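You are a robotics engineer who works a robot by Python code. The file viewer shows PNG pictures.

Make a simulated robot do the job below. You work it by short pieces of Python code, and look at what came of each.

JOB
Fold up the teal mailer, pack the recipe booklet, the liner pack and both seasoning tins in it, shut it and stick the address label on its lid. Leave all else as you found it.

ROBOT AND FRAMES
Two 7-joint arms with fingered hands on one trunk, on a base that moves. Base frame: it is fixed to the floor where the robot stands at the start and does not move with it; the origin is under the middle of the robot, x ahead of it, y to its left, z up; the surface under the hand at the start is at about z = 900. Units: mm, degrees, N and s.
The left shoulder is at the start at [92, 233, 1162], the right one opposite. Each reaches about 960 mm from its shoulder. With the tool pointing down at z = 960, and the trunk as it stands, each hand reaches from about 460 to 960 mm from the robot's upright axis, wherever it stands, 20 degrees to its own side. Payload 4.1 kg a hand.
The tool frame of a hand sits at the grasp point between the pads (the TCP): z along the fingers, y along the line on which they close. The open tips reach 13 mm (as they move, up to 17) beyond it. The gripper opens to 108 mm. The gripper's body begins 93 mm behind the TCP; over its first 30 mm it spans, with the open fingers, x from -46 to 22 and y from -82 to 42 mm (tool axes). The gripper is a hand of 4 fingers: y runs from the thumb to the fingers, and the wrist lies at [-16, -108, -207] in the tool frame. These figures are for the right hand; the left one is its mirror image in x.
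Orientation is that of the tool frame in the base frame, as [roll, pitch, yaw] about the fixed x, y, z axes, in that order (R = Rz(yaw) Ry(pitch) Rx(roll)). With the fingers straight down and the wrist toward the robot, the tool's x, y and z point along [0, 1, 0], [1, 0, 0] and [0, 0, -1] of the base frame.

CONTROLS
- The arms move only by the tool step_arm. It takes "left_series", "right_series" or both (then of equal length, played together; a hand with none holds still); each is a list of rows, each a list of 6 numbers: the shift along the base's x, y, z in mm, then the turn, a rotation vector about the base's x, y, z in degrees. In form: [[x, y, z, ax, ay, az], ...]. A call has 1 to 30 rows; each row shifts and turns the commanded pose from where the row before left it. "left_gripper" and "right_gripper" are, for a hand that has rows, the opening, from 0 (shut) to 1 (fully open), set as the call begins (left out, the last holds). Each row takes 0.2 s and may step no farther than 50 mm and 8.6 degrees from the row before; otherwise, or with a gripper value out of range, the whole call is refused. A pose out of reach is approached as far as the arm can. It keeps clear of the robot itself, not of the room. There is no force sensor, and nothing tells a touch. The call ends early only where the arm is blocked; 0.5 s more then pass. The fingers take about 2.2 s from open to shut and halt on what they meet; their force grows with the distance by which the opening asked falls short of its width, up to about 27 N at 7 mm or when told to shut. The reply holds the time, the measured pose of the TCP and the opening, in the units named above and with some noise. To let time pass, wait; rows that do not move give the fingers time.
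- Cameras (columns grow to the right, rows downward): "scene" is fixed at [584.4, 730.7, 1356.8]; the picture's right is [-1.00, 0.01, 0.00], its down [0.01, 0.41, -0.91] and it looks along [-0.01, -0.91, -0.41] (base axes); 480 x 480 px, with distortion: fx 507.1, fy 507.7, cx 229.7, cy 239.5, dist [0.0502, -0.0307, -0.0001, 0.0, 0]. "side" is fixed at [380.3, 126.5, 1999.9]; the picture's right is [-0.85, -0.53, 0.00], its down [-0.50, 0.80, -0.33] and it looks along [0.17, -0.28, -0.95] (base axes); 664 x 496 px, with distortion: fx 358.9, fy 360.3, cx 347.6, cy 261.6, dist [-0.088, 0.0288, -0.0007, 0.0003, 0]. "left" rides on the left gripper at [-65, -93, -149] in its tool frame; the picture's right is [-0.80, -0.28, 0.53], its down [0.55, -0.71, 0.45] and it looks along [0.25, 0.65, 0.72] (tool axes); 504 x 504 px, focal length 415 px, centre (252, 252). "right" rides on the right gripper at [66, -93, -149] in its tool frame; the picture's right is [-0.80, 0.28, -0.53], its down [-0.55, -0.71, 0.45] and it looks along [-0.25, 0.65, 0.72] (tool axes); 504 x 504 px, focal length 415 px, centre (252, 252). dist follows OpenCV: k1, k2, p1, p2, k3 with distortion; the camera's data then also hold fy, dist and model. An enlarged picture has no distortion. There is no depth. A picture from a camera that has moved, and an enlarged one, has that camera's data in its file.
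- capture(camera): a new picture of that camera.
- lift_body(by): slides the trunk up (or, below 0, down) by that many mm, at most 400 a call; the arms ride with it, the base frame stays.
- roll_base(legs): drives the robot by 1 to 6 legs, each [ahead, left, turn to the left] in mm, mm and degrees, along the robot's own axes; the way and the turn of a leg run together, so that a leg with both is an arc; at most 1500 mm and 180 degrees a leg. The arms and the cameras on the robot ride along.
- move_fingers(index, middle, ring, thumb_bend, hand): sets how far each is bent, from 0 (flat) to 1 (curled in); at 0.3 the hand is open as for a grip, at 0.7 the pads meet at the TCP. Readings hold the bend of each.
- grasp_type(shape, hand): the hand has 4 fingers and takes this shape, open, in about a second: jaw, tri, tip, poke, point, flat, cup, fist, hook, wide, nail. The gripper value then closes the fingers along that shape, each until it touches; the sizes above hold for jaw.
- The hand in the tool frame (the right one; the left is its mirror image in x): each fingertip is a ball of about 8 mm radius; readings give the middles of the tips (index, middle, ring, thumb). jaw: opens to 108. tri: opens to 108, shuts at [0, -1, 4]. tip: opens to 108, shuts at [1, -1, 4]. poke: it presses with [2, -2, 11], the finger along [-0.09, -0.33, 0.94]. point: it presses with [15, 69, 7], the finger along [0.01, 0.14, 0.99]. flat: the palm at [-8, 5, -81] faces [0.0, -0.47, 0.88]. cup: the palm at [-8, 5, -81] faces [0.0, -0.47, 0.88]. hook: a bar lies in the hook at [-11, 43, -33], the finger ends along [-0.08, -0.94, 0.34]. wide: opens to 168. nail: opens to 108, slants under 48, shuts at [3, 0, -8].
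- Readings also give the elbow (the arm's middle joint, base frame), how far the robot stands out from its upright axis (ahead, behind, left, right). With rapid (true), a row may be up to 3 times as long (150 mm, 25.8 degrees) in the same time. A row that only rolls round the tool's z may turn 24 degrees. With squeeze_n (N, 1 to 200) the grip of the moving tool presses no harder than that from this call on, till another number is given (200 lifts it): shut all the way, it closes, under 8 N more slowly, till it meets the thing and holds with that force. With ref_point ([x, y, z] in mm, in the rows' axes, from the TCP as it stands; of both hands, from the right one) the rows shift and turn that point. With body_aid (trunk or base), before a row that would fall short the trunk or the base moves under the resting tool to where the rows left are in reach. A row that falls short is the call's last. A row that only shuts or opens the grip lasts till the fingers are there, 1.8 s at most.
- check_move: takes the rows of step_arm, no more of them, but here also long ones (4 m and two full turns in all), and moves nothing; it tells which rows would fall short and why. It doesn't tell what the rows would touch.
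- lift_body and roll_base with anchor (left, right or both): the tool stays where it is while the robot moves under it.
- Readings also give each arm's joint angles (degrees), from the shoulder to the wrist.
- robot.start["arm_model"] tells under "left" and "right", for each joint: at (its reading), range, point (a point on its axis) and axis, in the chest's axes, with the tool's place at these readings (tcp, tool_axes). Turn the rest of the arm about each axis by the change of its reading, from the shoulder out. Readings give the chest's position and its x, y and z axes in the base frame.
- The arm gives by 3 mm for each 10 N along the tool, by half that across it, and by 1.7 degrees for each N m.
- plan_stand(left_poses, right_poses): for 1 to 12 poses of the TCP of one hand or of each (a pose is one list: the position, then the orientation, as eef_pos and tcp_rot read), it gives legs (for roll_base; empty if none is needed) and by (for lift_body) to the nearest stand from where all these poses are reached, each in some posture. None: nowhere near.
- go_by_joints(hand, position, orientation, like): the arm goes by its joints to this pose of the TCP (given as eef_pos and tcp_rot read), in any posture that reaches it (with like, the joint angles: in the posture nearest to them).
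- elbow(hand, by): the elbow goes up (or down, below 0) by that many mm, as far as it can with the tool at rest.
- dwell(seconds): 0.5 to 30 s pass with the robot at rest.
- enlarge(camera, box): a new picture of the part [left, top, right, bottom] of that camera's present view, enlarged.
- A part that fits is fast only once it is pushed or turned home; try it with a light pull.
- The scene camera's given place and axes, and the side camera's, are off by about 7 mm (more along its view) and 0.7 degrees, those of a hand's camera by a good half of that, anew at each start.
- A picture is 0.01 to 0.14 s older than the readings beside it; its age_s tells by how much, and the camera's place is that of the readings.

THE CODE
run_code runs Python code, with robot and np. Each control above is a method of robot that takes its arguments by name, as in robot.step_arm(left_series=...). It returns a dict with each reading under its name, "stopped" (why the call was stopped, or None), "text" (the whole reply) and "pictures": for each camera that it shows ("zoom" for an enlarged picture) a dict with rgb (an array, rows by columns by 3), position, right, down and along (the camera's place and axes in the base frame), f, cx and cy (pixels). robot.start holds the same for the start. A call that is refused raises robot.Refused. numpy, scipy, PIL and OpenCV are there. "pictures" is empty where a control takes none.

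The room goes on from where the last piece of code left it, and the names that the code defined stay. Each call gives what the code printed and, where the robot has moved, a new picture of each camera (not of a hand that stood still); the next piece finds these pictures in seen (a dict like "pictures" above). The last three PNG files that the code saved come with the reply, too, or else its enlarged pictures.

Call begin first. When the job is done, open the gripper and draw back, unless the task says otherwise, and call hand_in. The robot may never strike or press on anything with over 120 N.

Request:
begin()

```text
The code runs in /workdir/runs/start0.
t: 0.0
left_eef_pos: [587.8, 64.8, 1131.4]
left_tcp_rot: [-179.9, -0.1, 90.1]
left_grip_width: 107.7
left_shape: jaw
left_bend: [0.3, 0.3, 0.3, 0.3]
left_fingertips: [[-8.9, 60.9, 4.0], [9.9, 60.7, 3.5], [27.8, 62.1, 0.2], [7.1, -61.2, 1.5]]
left_joint angles: [85.1, 46.8, -50.2, 124.5, 67.9, -107.3, 86.6]
left_elbow: [436.8, 397.8, 1203.7]
right_eef_pos: [462.8, -347.0, 1148.7]
right_tcp_rot: [-179.9, -0.1, 90.0]
right_grip_width: 107.5
right_shape: jaw
right_bend: [0.3, 0.3, 0.3, 0.3]
right_fingertips: [[9.5, 61.9, 4.5], [-10.2, 62.5, 3.8], [-28.5, 62.3, -0.5], [-7.0, -61.1, 1.7]]
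right_joint angles: [44.8, 90.9, -3.2, 119.1, -90.8, 93.9, -138.6]
right_elbow: [185.1, -605.6, 1203.8]
trunk travel left (down, up): [-650.0, 290.0]
robot x, y, heading: [1.3, -1.6, -0.3]
stands out: [670.0, 289.0, 469.0, 680.0]
chest position: [3.3, -1.1, 1143.9]
chest axes: [[1.0, 0.0, -0.0036], [0.0, 1.0, 0.0012], [0.0036, -0.0012, 1.0]]
at 0 s; pictures: scene, right, left, side
```

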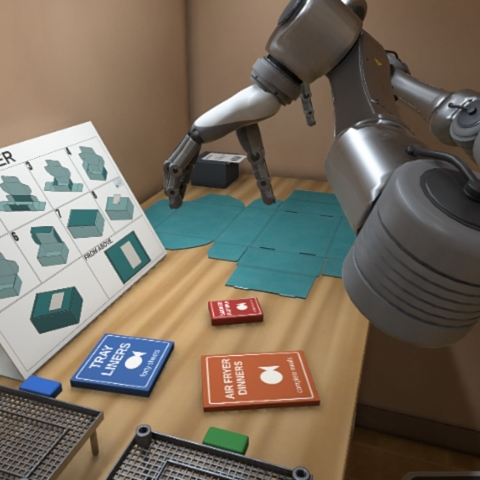

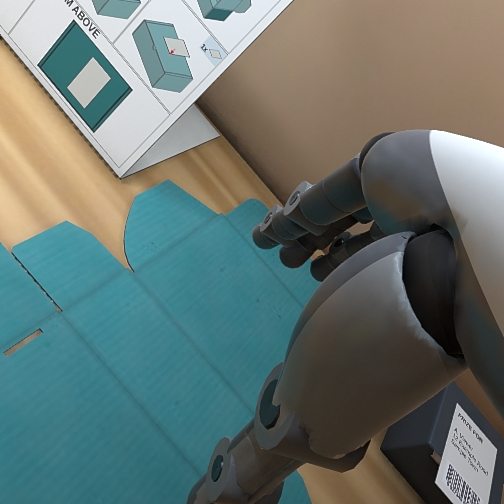

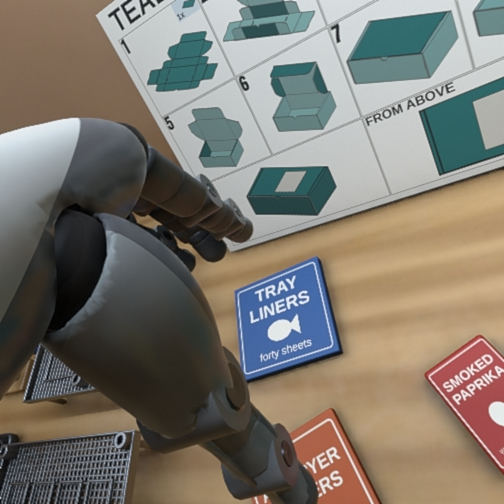

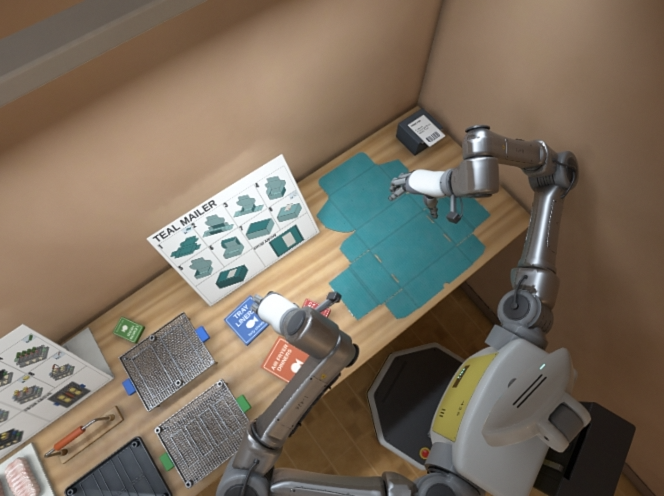

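```python
from PIL import Image
print(robot.start.keys())
for k,p in robot.start['pictures'].items():
    print(k,{a:(b if a!='rgb' else b.shape) for a,b in p.items()})
r=robot.enlarge(camera='side',box=[140,145,325,310]); Image.fromarray(r['pictures']['zoom']['rgb']).save('a.png'); print(r['text'])
r=robot.enlarge(camera='side',box=[300,130,510,340]); Image.fromarray(r['pictures']['zoom']['rgb']).save('b.png')
r=robot.enlarge(camera='side',box=[90,240,350,440]); Image.fromarray(r['pictures']['zoom']['rgb']).save('c.png')
print(robot.start['arm_model'])
```

```text
dict_keys(['stopped', 'text', 't', 'left_eef_pos', 'left_tcp_rot', 'left_grip_width', 'left_shape', 'left_bend', 'left_fingertips', 'left_joint angles', 'left_elbow', 'right_eef_pos', 'right_tcp_rot', 'right_grip_width', 'right_shape', 'right_bend', 'right_fingertips', 'right_joint angles', 'right_elbow', 'trunk travel left (down, up)', 'robot x, y, heading', 'stands out', 'chest position', 'chest axes', 'pictures', 'arm_model'])
scene {'position': array([ 584.4,  730.7, 1356.8]), 'right': array([-0.9999,  0.0146,  0.    ]), 'down': array([ 0.006 ,  0.4144, -0.9101]), 'along': array([-0.0133, -0.91  , -0.4144]), 'f': 507.1, 'cx': 229.7, 'cy': 239.5, 'fy': 507.7, 'dist': array([ 0.0502, -0.0307, -0.0001,  0.    ,  0.    ]), 'model': 'radial', 'age_s': 0.066, 'rgb': (480, 480, 3)}
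right {'position': array([ 370.4, -281.1, 1298.6]), 'right': array([ 0.2834, -0.798 ,  0.5317]), 'down': array([-0.7075, -0.5483, -0.446 ]), 'along': array([ 0.6474, -0.2497, -0.72  ]), 'f': 415.1, 'cx': 252.0, 'cy': 252.0, 'age_s': 0.069, 'rgb': (504, 504, 3)}
left {'position': array([4.9580e+02, 1.0000e+00, 1.2818e+03]), 'right': array([-0.2843, -0.7967, -0.5335]), 'down': array([-0.7068,  0.5501, -0.4449]), 'along': array([ 0.6478,  0.2506, -0.7194]), 'f': 415.1, 'cx': 252.0, 'cy': 252.0, 'age_s': 0.077, 'rgb': (504, 504, 3)}
side {'position': array([ 380.3,  126.5, 1999.9]), 'right': array([-0.8478, -0.5303,  0.    ]), 'down': array([-0.5014,  0.8016, -0.3255]), 'along': array([ 0.1726, -0.276 , -0.9455]), 'f': 358.9, 'cx': 347.6, 'cy': 261.6, 'fy': 360.3, 'dist': array([-0.088 ,  0.0288, -0.0007,  0.0003,  0.    ]), 'model': 'radial', 'age_s': 0.064, 'rgb': (496, 664, 3)}
2.93 times; it has an f, cx and cy of its own
{'left': {'at': [85.08, 46.75, -50.21, 124.46, 67.93, -107.27, 86.55], 'range': [[-66.0, 170.0], [-23.0, 147.0], [-147.0, 147.0], [2.0, 144.0], [-164.0, 164.0], [-115.0, 115.0], [-172.0, 172.0]], 'point': [[65.9, 167.1, 0.3], [87.5, 234.8, 19.3], [187.0, 291.5, 28.2], [432.8, 398.0, 60.9], [448.8, 295.6, 98.5], [470.3, 85.7, 199.1], [503.7, 85.7, 155.4]], 'axis': [[0.0011, -0.9557, -0.2943], [0.0824, -0.2932, 0.9525], [-0.8663, -0.4935, -0.077], [0.252, -0.2987, -0.9205], [0.1346, 0.9528, -0.2723], [-0.7934, -0.061, -0.6056], [-0.6068, 0.0012, 0.7949]], 'slides': [False, False, False, False, False, False, False], 'tcp': [579.8, 69.2, -7.2], 'tool_axes': [[0.0, 1.0, -0.0015], [1.0, 0.0, 0.0062], [0.0062, -0.0015, -1.0]]}, 'right': {'at': [44.8, 90.92, -3.18, 119.08, -90.77, 93.91, -138.64], 'range': [[-66.0, 170.0], [-23.0, 147.0], [-147.0, 147.0], [2.0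, 144.0], [-164.0, 164.0], [-115.0, 115.0], [-172.0, 172.0]], 'point': [[65.9, -164.2, 0.7], [81.2, -236.0, 6.9], [103.8, -348.0, 17.9], [180.1, -602.8, 63.5], [255.5, -556.8, 129.5], [345.7, -359.8, 217.2], [379.0, -359.8, 173.5]], 'axis': [[-0.0011, -0.955, 0.2967], [-0.7072, -0.2091, -0.6754], [0.1971, -0.9757, 0.0957], [-0.6387, -0.0537, 0.7676], [0.5542, 0.6598, 0.5074], [-0.525, 0.7501, -0.402], [0.6066, -0.0015, -0.795]], 'slides': [False, False, False, False, False, False, False], 'tcp': [455.2, -343.9, 10.9], 'tool_axes': [[0.0003, 1.0, -0.0016], [1.0, -0.0003, 0.0061], [0.0061, -0.0016, -1.0]]}}
at 0 s; pictures: a.png, b.png, c.png
```

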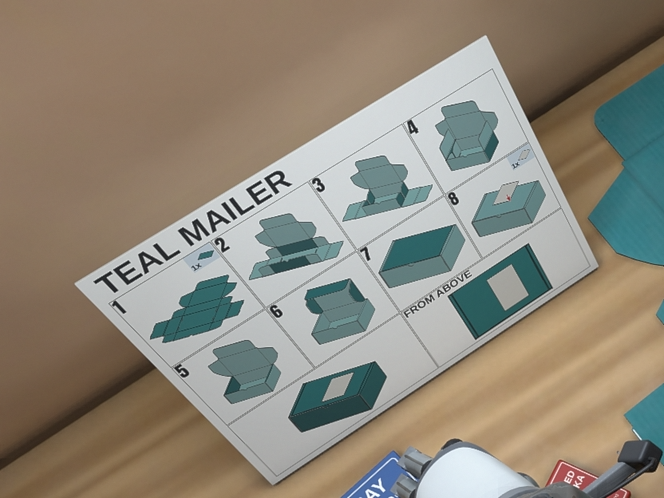

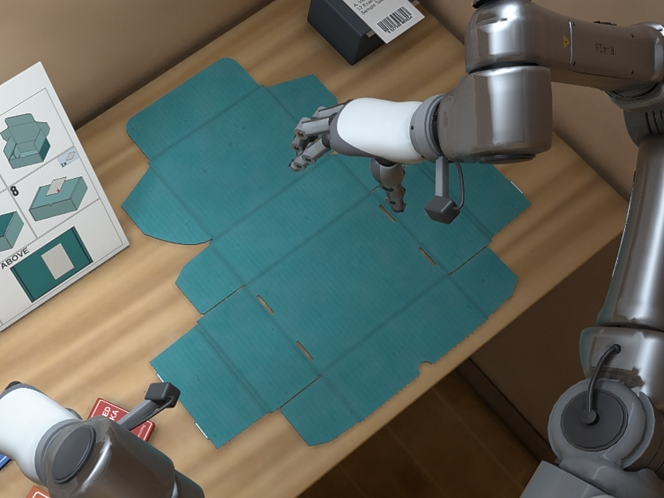

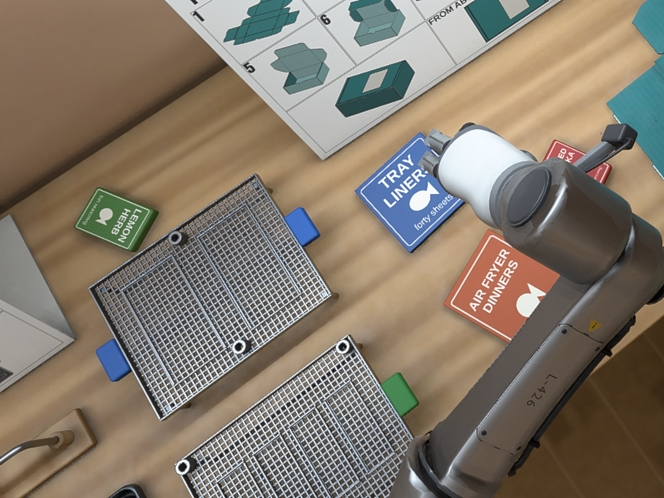

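```python
r=robot.enlarge(camera='side',box=[165,185,275,267]); Image.fromarray(r['pictures']['zoom']['rgb']).save('a.png'); print(r['text'])
r=robot.enlarge(camera='side',box=[215,160,325,242]); Image.fromarray(r['pictures']['zoom']['rgb']).save('b.png')
r=robot.enlarge(camera='left',box=[130,0,380,250]); Image.fromarray(r['pictures']['zoom']['rgb']).save('c.png')
```

```text
5.80 times; it has an f, cx and cy of its own
at 0 s; pictures: a.png, b.png, c.png
```

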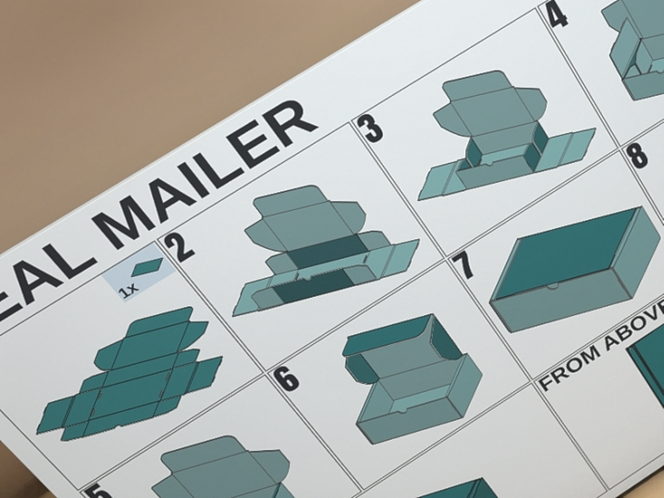

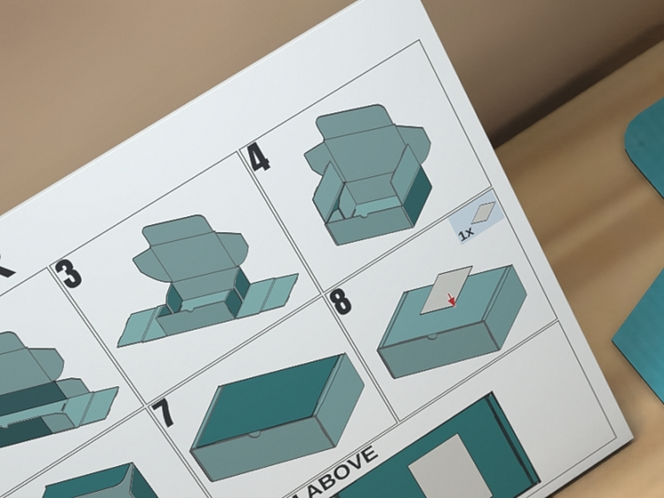

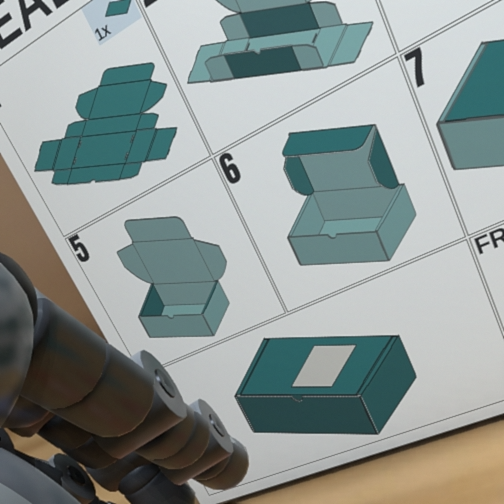

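```python
import cv2, time
from scipy.spatial.transform import Rotation as Rot
from PIL import Image, ImageDraw
np.set_printoptions(precision=1,suppress=True,linewidth=160)
def camR(p): return np.array([p['right'],p['down'],p['along']],float)
def Kof(p): return np.array([[p['f'],0,p['cx']],[0,p.get('fy',p['f']),p['cy']],[0,0,1.]])
def proj(p,X):
    X=np.asarray(X,float).reshape(-1,3)
    c=(X-p['position'])@camR(p).T
    x=c[:,0]/c[:,2];y=c[:,1]/c[:,2]
    d=p.get('dist',None)
    if d is not None:
        r2=x*x+y*y; k=1+d[0]*r2+d[1]*r2*r2+d[4]*r2**3
        x,y=x*k+2*d[2]*x*y+d[3]*(r2+2*x*x), y*k+d[2]*(r2+2*y*y)+2*d[3]*x*y
    uv=np.stack([p['f']*x+p['cx'],p.get('fy',p['f'])*y+p['cy']],1)
    uv[c[:,2]<=1]=-1e4
    return uv
def ray(p,uv):
    d=p.get('dist',None)
    q=cv2.undistortPoints(np.array(uv,float).reshape(-1,1,2),Kof(p),None if d is None else np.array(d,float)).reshape(2)
    v=np.array([q[0],q[1],1.])@camR(p)
    return np.array(p['position'],float),v/np.linalg.norm(v)
def onz(p,uv,z):
    o,v=ray(p,uv); return o+v*(z-o[2])/v[2]
def onplane(p,uv,p0,n):
    o,v=ray(p,uv); return o+v*np.dot(np.array(p0)-o,n)/np.dot(v,n)
def tri(*obs):
    A=np.zeros((3,3));b=np.zeros(3);rs=[]
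    for p,uv in obs:
        o,v=ray(p,uv);M=np.eye(3)-np.outer(v,v);A+=M;b+=M@o;rs.append((o,M))
    X=np.linalg.solve(A,b)
    return X,np.array([np.linalg.norm(M@(X-o)) for o,M in rs])
def ortho(p,xr,yr,z,s=1.5,grid=50):
    # picture: up = +x, left = +y
    xs=np.arange(xr[1],xr[0],-1/s);ys=np.arange(yr[1],yr[0],-1/s)
    Y,X=np.meshgrid(ys,xs)
    uv=proj(p,np.stack([X.ravel(),Y.ravel(),np.full(X.size,z)],1)).astype(np.float32)
    im=cv2.remap(p['rgb'],uv[:,0].reshape(X.shape),uv[:,1].reshape(X.shape),cv2.INTER_CUBIC)
    im=np.ascontiguousarray(im)
    if grid:
        for x in np.arange(np.ceil(xr[0]/grid)*grid,xr[1],grid):
            r=int(round((xr[1]-x)*s)); cv2.putText(im,str(int(x)),(2,r+4),0,0.4,(255,255,0),1)
            for y in np.arange(np.ceil(yr[0]/grid)*grid,yr[1],grid):
                c=int(round((yr[1]-y)*s)); cv2.drawMarker(im,(c,r),(255,255,0),0,5,1)
        for y in np.arange(np.ceil(yr[0]/grid)*grid,yr[1],grid):
            c=int(round((yr[1]-y)*s)); cv2.putText(im,str(int(y)),(c-14,12),0,0.4,(255,255,0),1)
    return im
def save(im,n): Image.fromarray(im).save(n)
def zoom(cam,box,n=None):
    p=robot.enlarge(camera=cam,box=box)['pictures']['zoom']
    if n: save(p['rgb'],n)
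    return p
S0=robot.start['pictures']
zb=zoom('side',[300,130,510,340])
save(ortho(zb,(250,850),(-620,0),900,1.6),'a.png')
save(ortho(S0['side'],(150,1000),(-750,800),900,0.8,100),'b.png')
zs=zoom('scene',[130,140,370,330],'c.png')
print({a:b for a,b in zs.items() if a!='rgb'})
```

```text
{'position': array([ 584.4,  730.7, 1356.8]), 'right': array([-1.,  0.,  0.]), 'down': array([ 0. ,  0.4, -0.9]), 'along': array([-0. , -0.9, -0.4]), 'f': 1016.8, 'cx': 199.5, 'cy': 248.9, 'age_s': 0.066}
at 0 s; pictures: a.png, b.png, c.png
```

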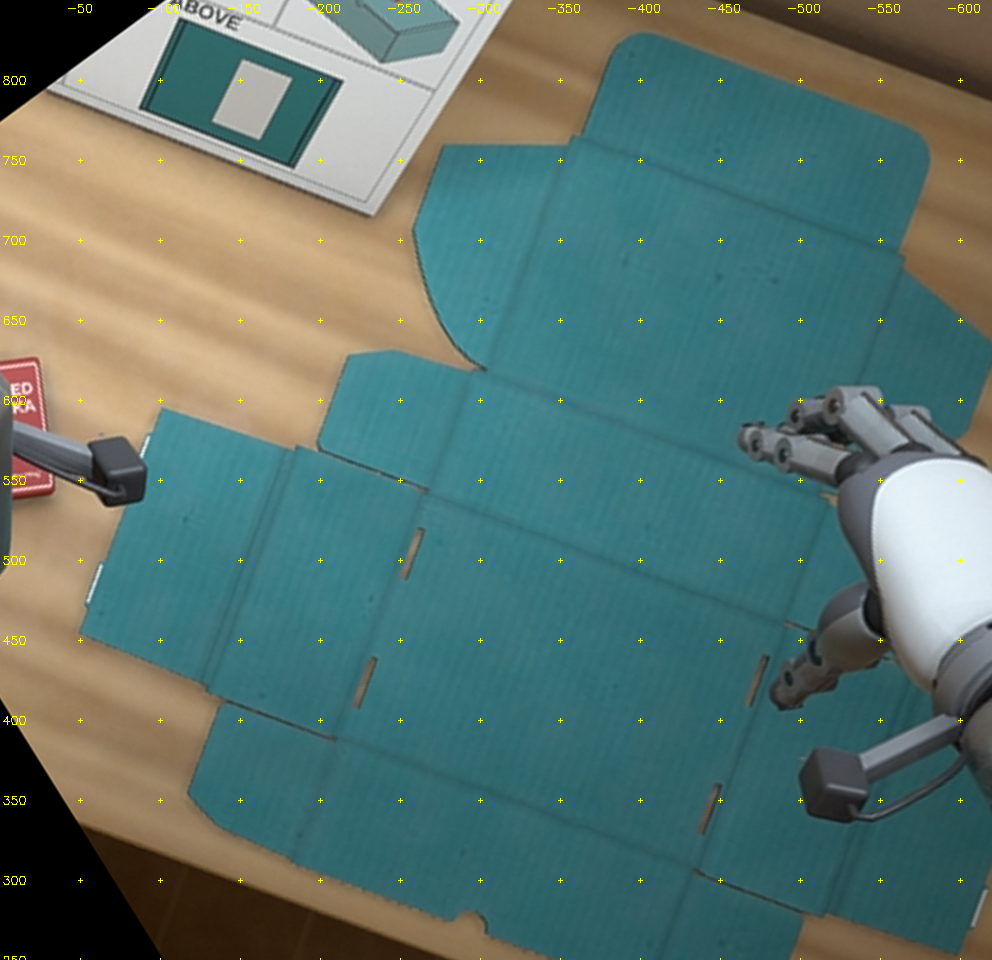

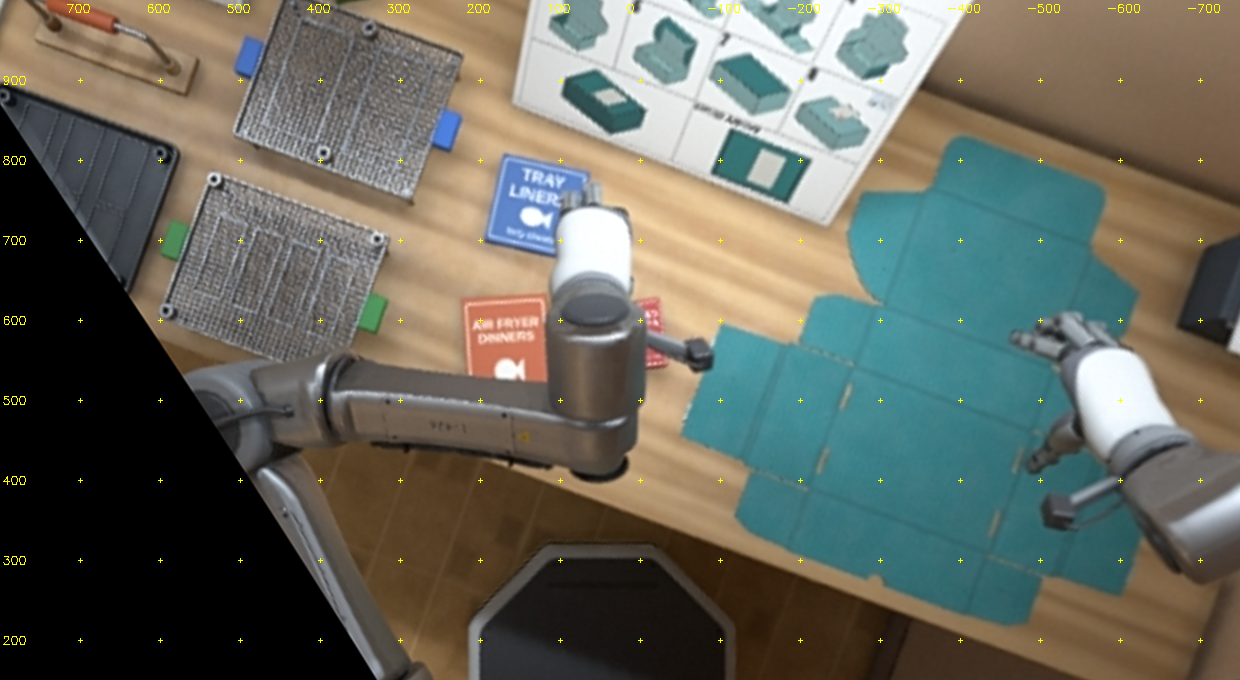

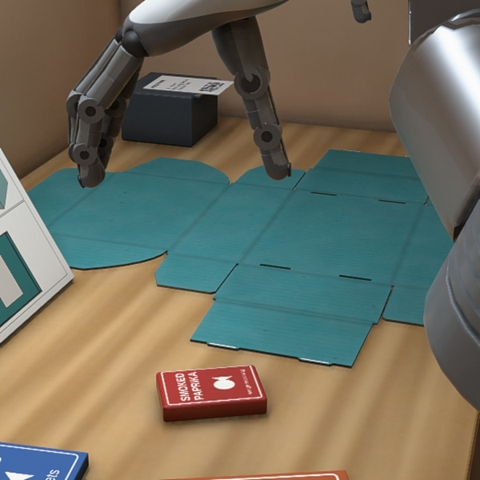

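```python
z1=zoom('side',[340,220,440,320],'a.png')
z2=zoom('scene',[200,180,340,320],'b.png')
z3=zoom('right',[0,160,260,420],'c.png')
print(z1['rgb'].shape,z2['rgb'].shape,z3['rgb'].shape)
```

```text
(498, 664, 3) (480, 480, 3) (504, 504, 3)
at 0 s; pictures: a.png, b.png, c.png
```

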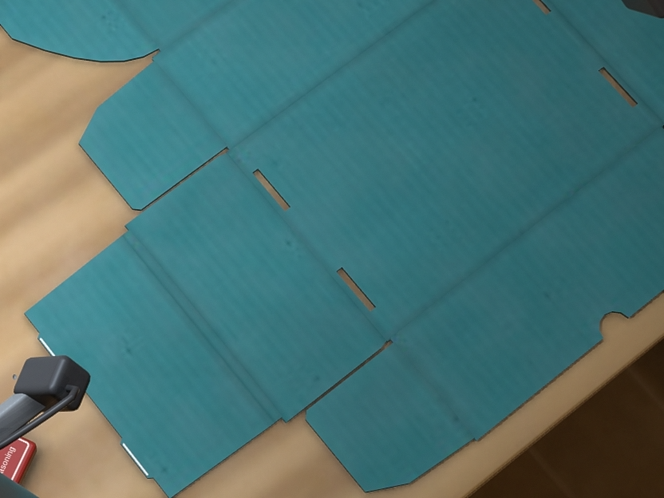

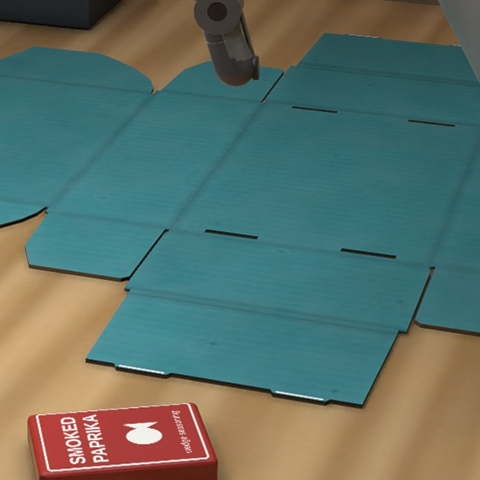

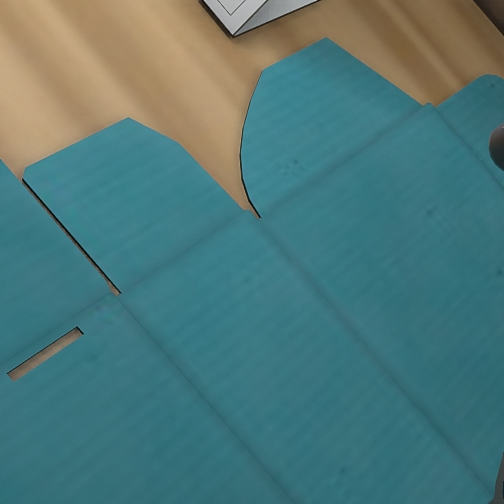

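```python
print(tri((z1,(256,171)),(z2,(206,231)),(z3,(81,331))))
print(tri((z1,(288,208)),(z2,(257,237)),(z3,(11,377))))
print(tri((z1,(79,144)),(z2,(28,264)),(z3,(127,118))))
print(tri((z1,(227,149)),(z2,(165,230)),(z3,(119,293))))
print(tri((z1,(390,342)),(z2,(432,268))))
print(tri((z1,(25,314)),(z2,(86,358))))
print(tri((z1,(602,70)),(z2,(408,121))))
for p,uv in [(z1,(256,171)),(z2,(206,231)),(z3,(81,331))]: print(onz(p,uv,903))
```

```text
(array([ 511.8, -263.4,  887.9]), array([8.7, 8.2, 1.6]))
(array([ 480.3, -251.4,  889. ]), array([9.2, 7.6, 2.2]))
(array([ 622.5, -216.8,  889.5]), array([7.7, 8. , 2.1]))
(array([ 537. , -267.2,  886.9]), array([8. , 7.7, 1.6]))
(array([ 379.1, -210.4,  886.1]), array([8.3, 8.3]))
(array([ 588.5, -102.2,  887.2]), array([7.9, 7.9]))
(array([ 350.4, -454.3,  884.2]), array([7.9, 7.9]))
[ 518.  -262.1  903. ]
[ 507.1 -225.3  903. ]
[ 506.5 -262.5  903. ]
at 0 s; pictures: none, as the robot has not moved
```

```python
za=zoom('side',[380,40,664,400],'a.png')
zc=zoom('scene',[100,0,400,300],'b.png')
zd=zoom('side',[330,230,664,496],'c.png')
```

```text
at 0 s; pictures: a.png, b.png, c.png
```

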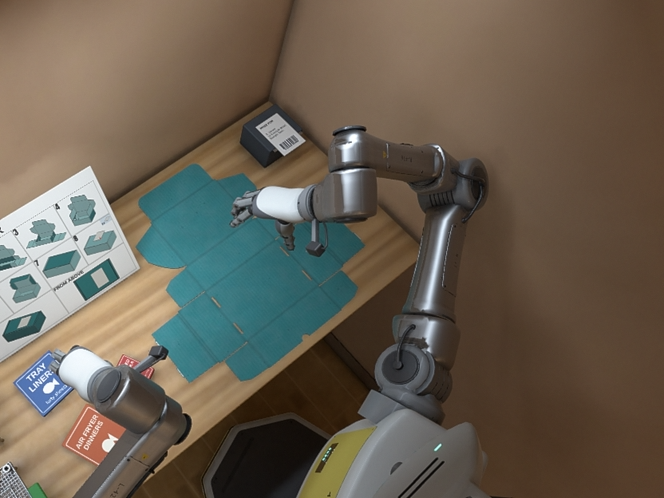

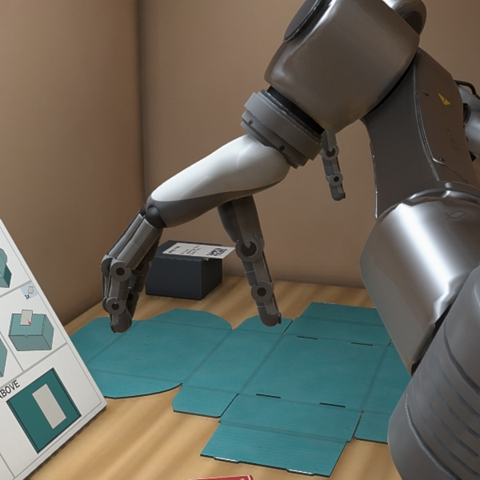

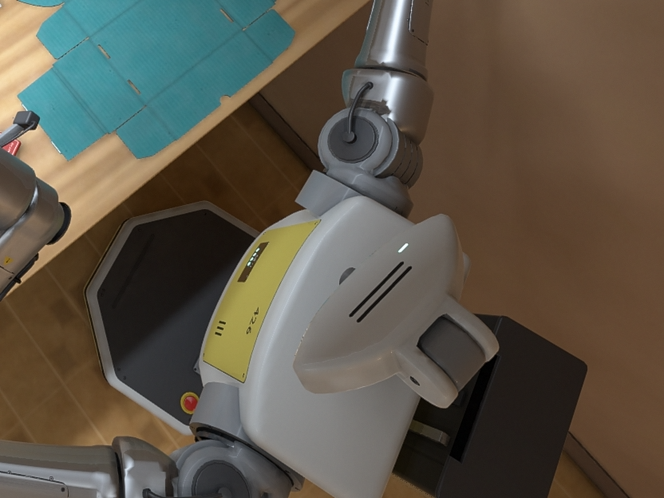

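```python
yaw0=-19.5; O=np.array([420,-350,0.])
def Rz(a): return Rot.from_euler('z',a,degrees=True).as_matrix()
def toB(X): return (np.asarray(X,float)-O)@Rz(yaw0)
def toW(U): return np.asarray(U,float)@Rz(yaw0).T+O
for uv in [(250,97),(315,165),(570,455),(640,490)]: 
    X=onz(zd,uv,0); print('floor',X,toB(X))
for uv in [(272,100),(424,250),(120,200),(260,375)]: 
    X=onz(za,uv,900); print('table',X,toB(X))
print(tri((za,(285,40)),(zc,(138,20))))
X=tri((za,(272,100)),(zc,(147,250)));print(X,toB(X[0]))
print(toB(robot.start['right_elbow']),toB([0,0,0]))
```

```text
floor [ 117.1 -690.     0. ] [-172.  -421.6    0. ]
floor [-156.5 -597.7    0. ] [-460.8 -426.     0. ]
floor [-1084.1  -235.2     0. ] [-1456.1  -393.9     0. ]
floor [-1270.2  -254.3     0. ] [-1625.2  -474.      0. ]
table [ 683.2 -887.4  900. ] [ 427.5 -418.7  900. ]
table [ 117.9 -667.4  900. ] [-178.8 -400.1  900. ]
table [ 871.7 -371.8  900. ] [433.1 130.2 900. ]
table [ 322.  -154.1  900. ] [-157.8  152.   900. ]
(array([ 641.2, -629.8, 1335.7]), array([30.6, 30.6]))
(array([ 680.6, -871.1,  918.4]), array([2.4, 2.4])) [ 419.6 -404.2  918.4]
[-136.1 -319.4 1203.8] [-512.7  189.7    0. ]
at 0 s; pictures: none, as the robot has not moved
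```

```python
from scipy.optimize import least_squares
AM=robot.start['arm_model']
ST=dict(robot.start)
def upd(r):
    for k,v in r.items():
        if k not in('pictures',): ST[k]=v
    return r
def rpy2R(a): return Rot.from_euler('xyz',a,degrees=True).as_matrix()
def R2rpy(R): return Rot.from_matrix(R).as_euler('xyz',degrees=True)
def rotm(a,t):
    K=np.array([[0,-a[2],a[1]],[a[2],0,-a[0]],[-a[1],a[0],0]]); return np.eye(3)+np.sin(t)*K+(1-np.cos(t))*K@K
_M={h:dict(at=np.array(AM[h]['at']),P=np.array(AM[h]['point']),A=np.array([np.array(a)/np.linalg.norm(a) for a in AM[h]['axis']]),tcp=np.array(AM[h]['tcp']),T=Rot.from_matrix(np.array(AM[h]['tool_axes']).T).as_matrix(),rg=np.array(AM[h]['range'])) for h in('left','right')}
def chest(): return np.array(ST['chest position'],float),Rot.from_matrix(np.array(ST['chest axes']).T).as_matrix()
def fk(h,q,ch=None,jac=False):
    m=_M[h]; cp,cR=ch if ch is not None else chest()
    R=cR.copy();t=cp.copy();pts=[];axs=[]
    for i in range(7):
        pts.append(R@m['P'][i]+t);axs.append(R@m['A'][i])
        Ri=rotm(m['A'][i],np.radians(q[i]-m['at'][i]))
        t=R@(m['P'][i]-Ri@m['P'][i])+t;R=R@Ri
    p=R@m['tcp']+t;pts=np.array(pts);axs=np.array(axs)
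    if jac: return p,R@m['T'],pts,np.vstack([np.cross(axs,p-pts).T,200*axs.T])
    return p,R@m['T'],pts
def ik(h,p,R,q0,ch=None,it=60,marg=3,center=0.0):
    q=np.array(q0,float);rg=_M[h]['rg'];lo=rg[:,0]+marg;hi=rg[:,1]-marg
    for k in range(it):
        pp,RR,pts,J=fk(h,q,ch,True)
        e=np.r_[p-pp,200*Rot.from_matrix(R@RR.T).as_rotvec()]
        if np.linalg.norm(e)<0.2: break
        n=np.linalg.norm(e); e2=e*min(1,120/n)
        w=np.ones(7)
        for _ in range(3):
            Jw=J*w; dq=w*(Jw.T@np.linalg.solve(Jw@Jw.T+100*np.eye(6),e2)); qn=q+np.degrees(dq)
            bad=((qn<lo)&(dq<0))|((qn>hi)&(dq>0))
            if not bad.any(): break
            w[bad]=0
        q=np.clip(qn,lo,hi)
    return q,np.linalg.norm(e),pts
for h in('left','right'):
    p,R,pts=fk(h,ST[h+'_joint angles']);print(p,R2rpy(R),ST[h+'_eef_pos']);print(pts)
def qmarg(h,q): rg=_M[h]['rg']; return np.minimum(q-rg[:,0],rg[:,1]-q).min()
rng=np.random.default_rng(0)
def sols(h,p,R,ch=None,n=40):
    out=[];rg=_M[h]['rg']
    for i in range(n):
        q,e,pts=ik(h,p,R,rng.uniform(rg[:,0],rg[:,1]),ch)
        if e<1: out.append((q,pts))
    return out
Rd=rpy2R([180,0,90])
ss=sols('right',np.array(ST['right_eef_pos']),Rd)
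for q,pts in sorted(ss,key=lambda s:s[1][3][2]): print(q,toB(pts[3]),round(qmarg('right',q)))
```

```text
[ 583.1   68.5 1135.1] [179.8   0.   90.1] [587.8, 64.8, 1131.4]
[[  69.2  166.  1144.2]
 [  90.9  233.7 1163.2]
 [ 190.4  290.4 1171.8]
 [ 436.2  397.1 1203.9]
 [ 452.3  294.6 1241.4]
 [ 474.1   84.6 1341.7]
 [ 507.4   84.7 1297.9]]
[ 458.6 -344.9 1152.6] [179.9   0.   90. ] [462.8, -347.0, 1148.7]
[[  69.2 -165.3 1144.2]
 [  84.5 -237.1 1150.2]
 [ 107.2 -349.1 1161. ]
 [ 183.7 -604.  1205.9]
 [ 259.4 -558.  1271.7]
 [ 349.8 -361.1 1359.2]
 [ 383.  -361.  1315.4]]
[ 114.    -9.7   84.8  121.4  -79.3 -109.1  -83. ] [-108.   282.7 1271.3] 6
[-49.1 111.5  76.2 137.4  90.7 -71.7  60.8] [-219.3 -331.7 1295.2] 7
[-35.1 111.6  62.7 137.7  91.7 -71.2  60.8] [-220.4 -331.5 1297.1] 6
[-15.8 112.   43.9 138.3  92.9 -70.4  60.8] [-222.3 -331.1 1300.8] 6
[ -9.5 112.2  37.6 138.7  93.3 -70.   60.9] [-223.3 -330.9 1302.4] 5
[123.8  -9.4  96.3 121.3 -83.6 -98.6 -84.8] [-138.   285.8 1321.2] 14
[ 16.6 117.2   9.3 140.   95.3 -64.   60.6] [-240.7 -324.1 1330. ] 4
[   1.6  118.    19.9  116.4  -76.8   64.1 -142.9] [-230.3 -316.8 1334. ] 28
[   7.6  120.7   11.8  116.9  -74.8   60.9 -143.8] [-239.6 -311.8 1348.2] 26
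[136.4  -6.2 111.  121.  -88.9 -84.5 -85.8] [-178.7  272.9 1386.9] 17
[  13.7  139.1   -9.4  118.7  -57.9   40.5 -155.4] [-293.9 -255.4 1432.6] 8
[ 17.2 141.2  -4.2 139.8 104.5 -37.7  55.5] [-311.8 -248.9 1441.7] 4
[ 16.9 142.3  -4.5 139.8 105.2 -36.6  55. ] [-314.6 -243.9 1446.1] 4
[147.9  -0.3 124.7 120.7 -94.6 -70.  -85.2] [-218.5  240.5 1448.5] 22
[  13.1  143.9  -13.1  119.5  -51.6   35.5 -160.8] [-305.5 -235.2 1451. ] 3
[150.8   1.8 128.3 120.7 -96.5 -65.8 -84.7] [-229.3  227.8 1464.5] 19
at 0 s; pictures: none, as the robot has not moved
```

```python
def Z(n): return [[0,0,0,0,0,0]]*n
def grip(h,g,n=1,**k): return upd(robot.step_arm(**{h+'_series':Z(n),h+'_gripper':g},**k))
def shape(h,s): return upd(robot.grasp_type(shape=s,hand=h))
def info(h): print(h,ST[h+'_eef_pos'],ST[h+'_tcp_rot'],'w',ST[h+'_grip_width'],ST[h+'_shape'],ST[h+'_bend'],ST[h+'_fingertips'])
ims=[]
def snap(lbl,box=[140,70,330,260]):
    im=zoom('scene',box)['rgb'].copy(); cv2.putText(im,lbl,(5,20),0,0.7,(255,255,0),2); ims.append(im)
for s in ['point','poke','hook','flat']:
    shape('left',s);info('left');snap(s)
shape('left','nail');info('left')
grip('left',0.44);info('left');snap('nail .44')
grip('left',0.2);info('left');snap('nail .2')
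save(np.vstack([np.hstack(ims[:3]),np.hstack(ims[3:6])]),'a.png')
zoom('scene',[185,160,265,240],'b.png')
print(ST['text'])
```

```text
left [587.9, 64.7, 1131.6] [-179.9, -0.1, 90.1] w 0.1 point [0.26, 0.96, 0.97, 0.96] [[-15.4, 70.3, -1.3], [10.9, -9.0, -55.4], [26.7, -10.4, -62.0], [-10.1, 35.9, -29.7]]
left [587.9, 64.7, 1131.7] [-179.9, -0.1, 90.1] w 0.1 poke [0.69, 0.9, 0.92, 1.0] [[-2.7, 5.2, 4.8], [10.3, -2.4, -47.0], [27.0, -6.5, -53.9], [-7.3, -0.6, -42.5]]
left [588.0, 64.7, 1131.6] [-179.9, -0.1, 90.1] w 39.7 hook [0.41, 0.5, 0.53, 0.77] [[-9.9, 53.1, -11.6], [10.4, 42.0, -10.2], [30.9, 36.3, -14.5], [-11.6, 45.9, -23.0]]
left [588.1, 64.7, 1131.6] [-179.9, -0.1, 90.1] w 103.8 flat [0.04, 0.03, 0.04, 0.31] [[-12.9, 99.4, -23.0], [11.1, 110.0, -17.1], [35.2, 100.2, -20.9], [-14.3, 52.8, -28.7]]
left [587.9, 64.7, 1131.7] [-179.9, -0.1, 90.1] w 101.0 nail [0.3, 0.92, 0.94, 0.31] [[0.5, 61.2, 3.0], [10.5, -3.1, -49.8], [26.4, -8.0, -56.8], [7.3, -54.9, 4.0]]
left [586.7, 67.3, 1132.0] [-179.9, -0.1, 90.1] w 49.0 nail [0.58, 0.93, 0.95, 0.32] [[0.1, 32.0, -8.4], [9.8, -4.2, -50.4], [27.5, -8.4, -58.8], [2.0, -32.0, -9.1]]
left [587.0, 67.2, 1132.2] [-179.9, -0.1, 90.1] w 22.3 nail [0.71, 0.93, 0.95, 0.3] [[-1.4, 17.9, -6.5], [9.8, -4.2, -50.4], [27.3, -7.9, -60.6], [0.1, -19.4, -8.8]]
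t: 10.6
left_eef_pos: [587.0, 67.2, 1132.2]
left_tcp_rot: [-179.9, -0.1, 90.1]
left_grip_width: 22.3
left_shape: nail
left_bend: [0.71, 0.93, 0.95, 0.3]
left_fingertips: [[-1.4, 17.9, -6.5], [9.8, -4.2, -50.4], [27.3, -7.9, -60.6], [0.1, -19.4, -8.8]]
left_joint angles: [85.1, 46.9, -50.1, 124.6, 68.2, -107.4, 86.6]
left_elbow: [435.7, 398.0, 1202.5]
right_eef_pos: [462.6, -346.9, 1148.7]
right_tcp_rot: [-179.9, -0.1, 90.0]
right_grip_width: 107.5
right_shape: jaw
right_bend: [0.3, 0.3, 0.3, 0.3]
right_fingertips: [[9.5, 61.9, 4.5], [-10.2, 62.5, 3.8], [-28.5, 62.3, -0.5], [-7.0, -61.1, 1.7]]
right_joint angles: [44.8, 90.9, -3.2, 119.1, -90.7, 93.9, -138.6]
right_elbow: [185.1, -605.6, 1203.8]
left joints allow a turn about the tool's z of: [230.0, -130.0]
trunk travel left (down, up): [-650.0, 290.0]
robot x, y, heading: [1.3, -1.6, -0.3]
stands out: [647.0, 289.0, 470.0, 680.0]
chest position: [3.3, -1.1, 1143.9]
chest axes: [[1.0, 0.0, -0.0036], [0.0, 1.0, 0.0012], [0.0036, -0.0012, 1.0]]
at 11 s; pictures: scene, left, side, a.png, b.png
```

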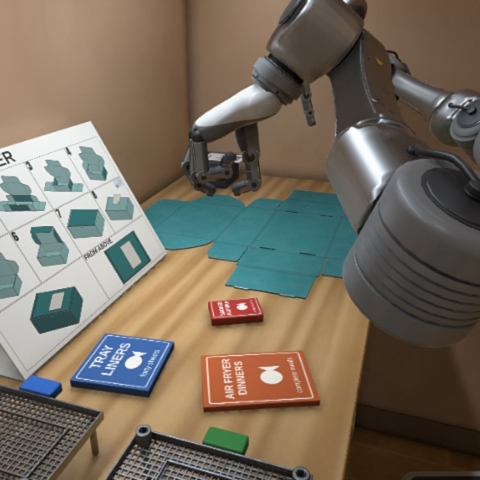

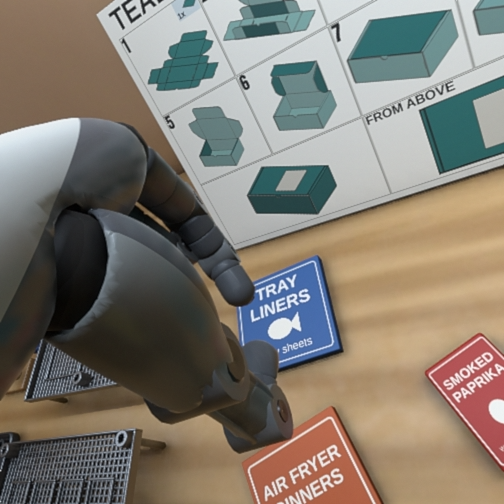

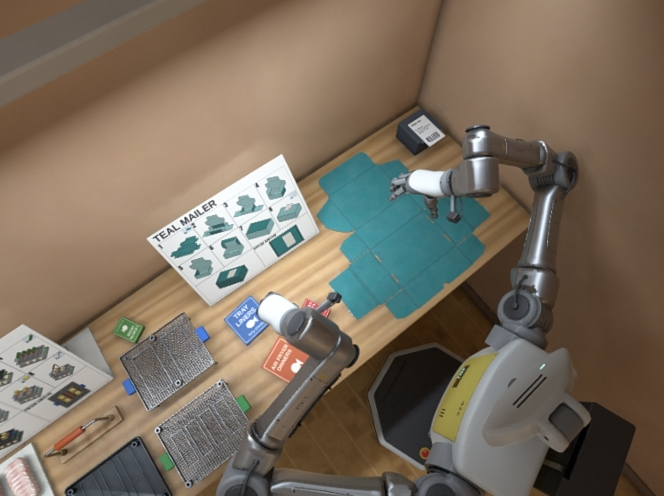

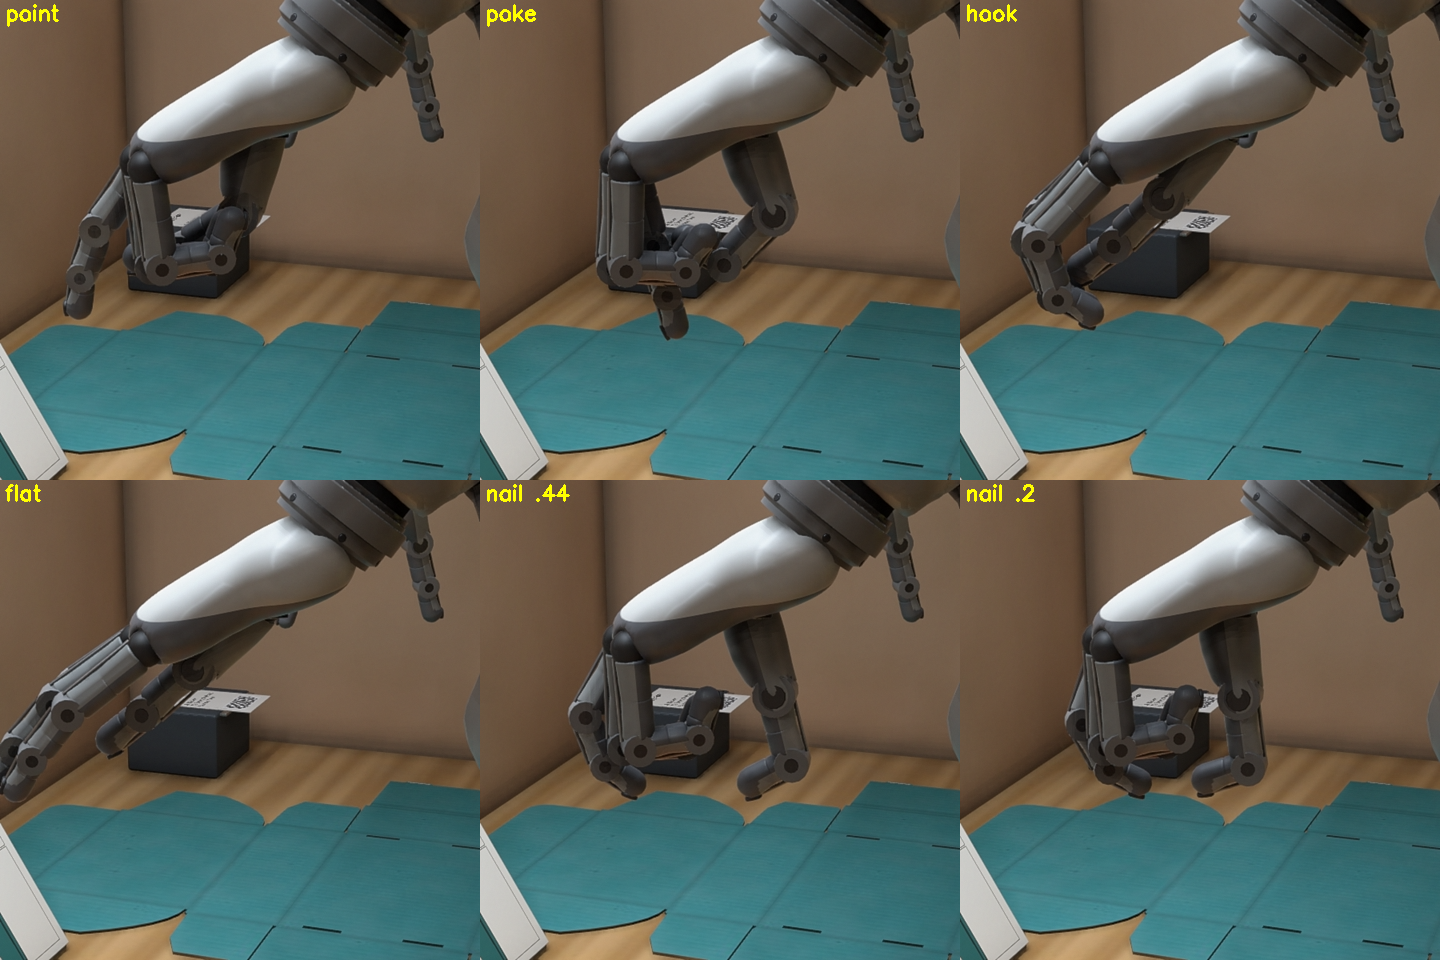

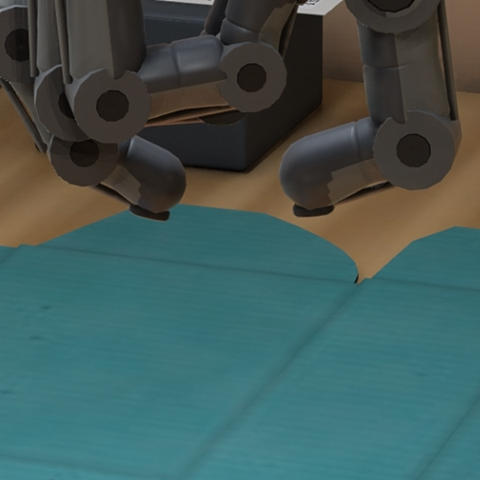

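```python
def st():
    for h in('left','right'):
        print(h,'B',toB(ST[h+'_eef_pos']),ST[h+'_tcp_rot'],'q',ST[h+'_joint angles'],'elbB',toB(ST[h+'_elbow']))
    print('t',ST['t'],'stopped',ST['stopped'],'robot',ST['robot x, y, heading'],'chest',ST['chest position'],'out',ST['stands out'])
upd(robot.elbow(hand='right',by=-120)); st()
print(ST['text'][:300])
```

```text
left B [  17.7  449.  1132.4] [-179.9, -0.1, 90.1] q [85.1, 46.9, -50.1, 124.7, 68.2, -107.5, 86.7] elbB [-234.3  711.4 1204.4]
right B [  39.3   17.1 1150.4] [-179.9, -0.2, 90.0] q [45.6, 73.6, 9.2, 119.4, -100.0, 113.6, -140.7] elbB [ -77.2 -273.1 1127.7]
t 11.8 stopped None robot [1.3, -1.6, -0.3] chest [3.3, -1.0, 1144.0] out [647.0, 289.0, 470.0, 666.0]
t: 11.8
left_eef_pos: [586.6, 67.3, 1132.4]
left_tcp_rot: [-179.9, -0.1, 90.1]
left_grip_width: 20.9
left_shape: nail
left_bend: [0.7, 0.93, 0.95, 0.29]
left_fingertips: [[-1.4, 17.9, -6.5], [9.8, -4.2, -50.4], [27.3, -7.9, -60.6], [0.1, -19.4, -8.8]]
left_joint angles: [85.1, 46.9, -50.1, 124.7, 68
at 12 s; pictures: scene, side
```

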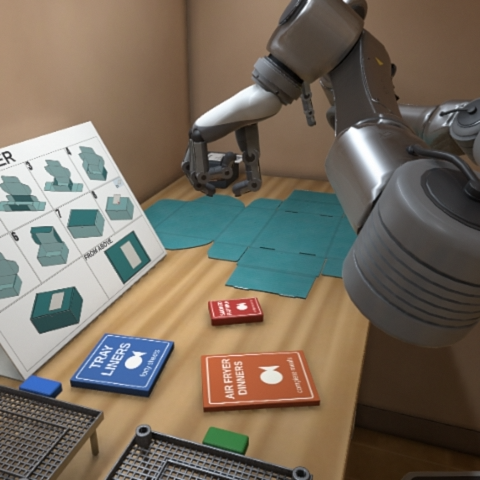

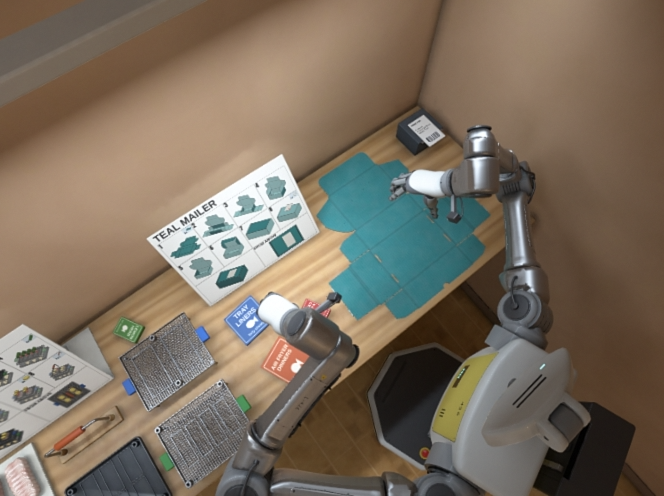

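```python
def RB(psi=0,tilt=0,roll=0):
    # tool orientation in the blank's frame: fingers down, tool y toward heading psi; tilt>0 points fingers forward; roll about the heading axis
    return Rz(psi)@Rot.from_euler('x',roll,degrees=True).as_matrix()@Rot.from_euler('y',-tilt,degrees=True).as_matrix()@Rd
def RW(*a,**k): return Rz(yaw0)@RB(*a,**k)
def chB(u,v,head,lift): return toW([u,v,1144+lift]),Rz(yaw0+head)
def best(h,U,Rw,ch,seeds):
    b=None
    for s in seeds:
        q,e,pts=ik(h,toW(U),Rw,s,ch,it=40)
        if e<1:
            eb=toB(pts[3]); sc=min(qmarg(h,q),(eb[1]+340)/3)
            if b is None or sc>b[0]: b=(sc,q,eb)
    return b
seedsR=[[45,20,0,90,-90,80,-140],[45,45,0,90,-90,80,-140],[60,20,20,90,-140,80,-170],[45,70,0,90,-90,80,-140],[60,20,20,90,-180+20,70,-90],[60,10,30,90,-130,70,-90]]
seedsL=[[85,47,-50,124,68,-107,87],[60,20,-20,90,130,-80,90],[45,45,0,90,90,-80,140],[45,70,0,90,90,-80,140],[60,20,-20,90,160,-70,90]]
posesR=[([0,-50,915],0,0),([-130,0,890],0,30),([-100,-200,910],0,0),([0,-260,910],-70,0),([0,-120,1060],0,0),([0,-100,1000],45,20),([0,50,915],30,0),([200,-330,1000],-20,60),([0,-150,960],0,50)]
posesL=[([0,50,915],0,0),([0,-50,915],-45,0),([0,280,910],-90,0),([120,200,910],-90,0),([120,80,950],-90,45),([0,100,1050],-90,30),([-100,180,910],0,0),([0,-100,1000],-45,10),([0,120,960],0,50)]
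t0=time.time()
for stand in [(-560,100,0,200),(-640,100,0,200),(-640,100,0,280),(-640,100,0,100),(-600,200,-10,200),(-560,190,19.5,200)]:
    ch=chB(*stand)
    print(stand)
    for h,ps,sd in(('right',posesR,seedsR),('left',posesL,seedsL)):
        o=[]
        for U,psi,tl in ps:
            b=best(h,U,RW(psi,tl),ch,sd); o.append(None if b is None else round(b[0]))
        print('  ',h,o)
print(time.time()-t0)
```

```text
(-560, 100, 0, 200)
   right [-2, None, 1, -18, 7, -42, 13, None, None]
   left [29, 41, 41, 57, 37, 36, 19, 39, 35]
(-640, 100, 0, 200)
   right [7, None, 2, -7, 5, -15, 14, None, None]
   left [39, 38, 54, None, None, 50, 28, 38, 45]
(-640, 100, 0, 280)
   right [7, None, 4, -1, 6, -15, 19, None, None]
   left [39, 33, 55, None, None, 46, 39, 34, 43]
(-640, 100, 0, 100)
   right [10, 7, 1, -12, 5, -3, 14, None, None]
   left [30, 44, 52, 47, None, 49, 17, 41, 33]
(-600, 200, -10, 200)
   right [16, None, 4, 8, 13, 12, 24, None, None]
   left [30, 38, 41, 59, 37, 39, 20, 37, 20]
(-560, 190, 19.5, 200)
   right [12, None, 5, 4, 13, -7, 14, None, 4]
   left [11, 4, 45, None, None, 35, 28, 4, 21]
7.783701658248901
at 12 s; pictures: none, as the robot has not moved
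```

```python
def sweep(h,p,R,q0,ch=None,step=8,nmax=45):
    q,e,pts=ik(h,p,R,q0,ch,it=50)
    if e>1: return []
    out=[(q,pts)];rg=_M[h]['rg']
    for sg in(1,-1):
        qq=q.copy();prev=None
        for k in range(nmax):
            J=fk(h,qq,ch,True)[3];n=np.linalg.svd(J)[2][-1]
            n=n*sg if prev is None else n*np.sign(n@prev)
            prev=n;qn=qq+step*n
            if qmarg(h,qn)<2: break
            qn,e,pts=ik(h,p,R,qn,ch,it=6,marg=1)
            if e>1: break
            qq=qn;out.append((qq,pts)) if sg>0 else out.insert(0,(qq,pts))
    return out
def score(h,q,pts):
    b=toB(pts); return min(qmarg(h,q),(b[3:,1].min()+345)/3,(b[3,2]-1000)/3)
def best(h,U,Rw,ch,seeds):
    b=None
    for s in seeds:
        for q,pts in sweep(h,toW(U),Rw,s,ch,step=12,nmax=20):
            sc=score(h,q,pts)
            if b is None or sc>b[0]: b=(sc,q,toB(pts[3]))
    return b
ch=chB(-620,140,0,200)
for h in('right','left'):
    print(h)
    for q,pts in sorted(sols(h,toW([0,-50 if h=='right' else 300,915]),RW(0,0),ch,30),key=lambda s:s[1][3][2]): print(q,toB(pts[3]),round(qmarg(h,q)))
```

```text
right
[ 17.3 -11.    0.9 101.5 -12.5 -80.9   1.8] [-415.8  -18.1  993.9] 12
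[ 19.2 -17.4   8.1 100.8 -16.4 -79.4  -5.5] [-411.9   20.3 1006.3] 6
[  35.    44.1  -40.6   99.1 -150.7   70.3 -131.3] [-319.9 -325.6 1134.2] 13
[ 58.7  54.1 -93.7 109.7  20.  -58.9  97.4] [-258.8 -341.2 1253.6] 34
[  69.8   53.8 -109.   109.4   18.9  -53.6  109.2] [-232.2 -325.2 1303.8] 35
[  75.7   52.6 -117.3  109.1   17.6  -50.7  116.2] [-218.5 -311.3 1329.8] 30
[  76.6   52.3 -118.5  109.1   17.4  -50.3  117.3] [-216.5 -308.9 1333.7] 29
[  92.4   43.6 -142.3  107.1   10.   -41.3  142.7] [-180.5 -240.3 1403.7] 5
[  95.1   40.1 -128.9   97.7 -143.8   38.6  -61.8] [-170.3 -208.  1418.3] 18
[  95.6   39.6 -129.6   97.7 -144.    38.3  -60.8] [-169.4 -204.6 1420.1] 17
[  99.5   34.7 -136.6   98.  -146.7   35.7  -50.9] [-162.7 -169.  1435.7] 10
left
[ 16.6  -7.1  -8.1 100.9 -12.  -81.5  11.2] [-417.3  321.4  988.6] 16
[ 17.5   6.7 -20.9 102.8  -3.4 -82.8  26.9] [-405.3  406.   989.2] 30
[ 27.4  31.5 -46.3 106.4  11.2 -78.7  57.3] [-350.5  544.9 1058.6] 36
[ 28.6  33.2 -48.4 106.7  12.2 -78.   59.6] [-344.9  552.9 1067.2] 37
[ 30.2  35.2 -51.2 107.   13.2 -77.2  62.4] [-338.   562.  1078.2] 37
[  41.7   43.9  -49.8   98.7 -150.5   70.5 -123.1] [-288.8  596.5 1156.2] 14
[  47.9   46.8  -58.9   98.3 -147.8   67.4 -116.4] [-269.6  601.5 1190.4] 16
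[  48.7   47.1  -60.1   98.4 -147.5   66.9 -115.5] [-267.2  601.8 1194.9] 17
[ 52.2  48.9 -83.5 109.   20.2 -65.9  90.5] [-264.   606.3 1207. ] 35
[ 59.   50.2 -92.8 109.2  20.7 -62.6  97.7] [-246.   603.4 1241.3] 35
[  58.9   49.4  -74.5   97.9 -144.2   61.8 -105.6] [-239.5  597.5 1246.7] 20
[  72.3   48.9  -93.3   97.4 -141.3   54.9  -92.6] [-207.6  573.9 1310.3] 23
[  75.3   49.1 -115.   109.    19.9  -54.3  115.5] [-207.3  575.3 1318.8] 32
[  83.6   45.2 -109.4   96.9 -140.1   48.4  -80.1] [-183.8  536.1 1361.9] 24
[  84.    45.  -109.9   96.9 -140.1   48.2  -79.7] [-183.2  534.7 1363.5] 24
[  90.9   41.7 -137.6  107.6   15.2  -45.   138.1] [-174.9  512.3 1391.1] 9
[ 103.1   26.5 -140.8   97.  -145.4   34.8  -42.8] [-156.6  395.2 1443.5] 6
at 12 s; pictures: none, as the robot has not moved
```

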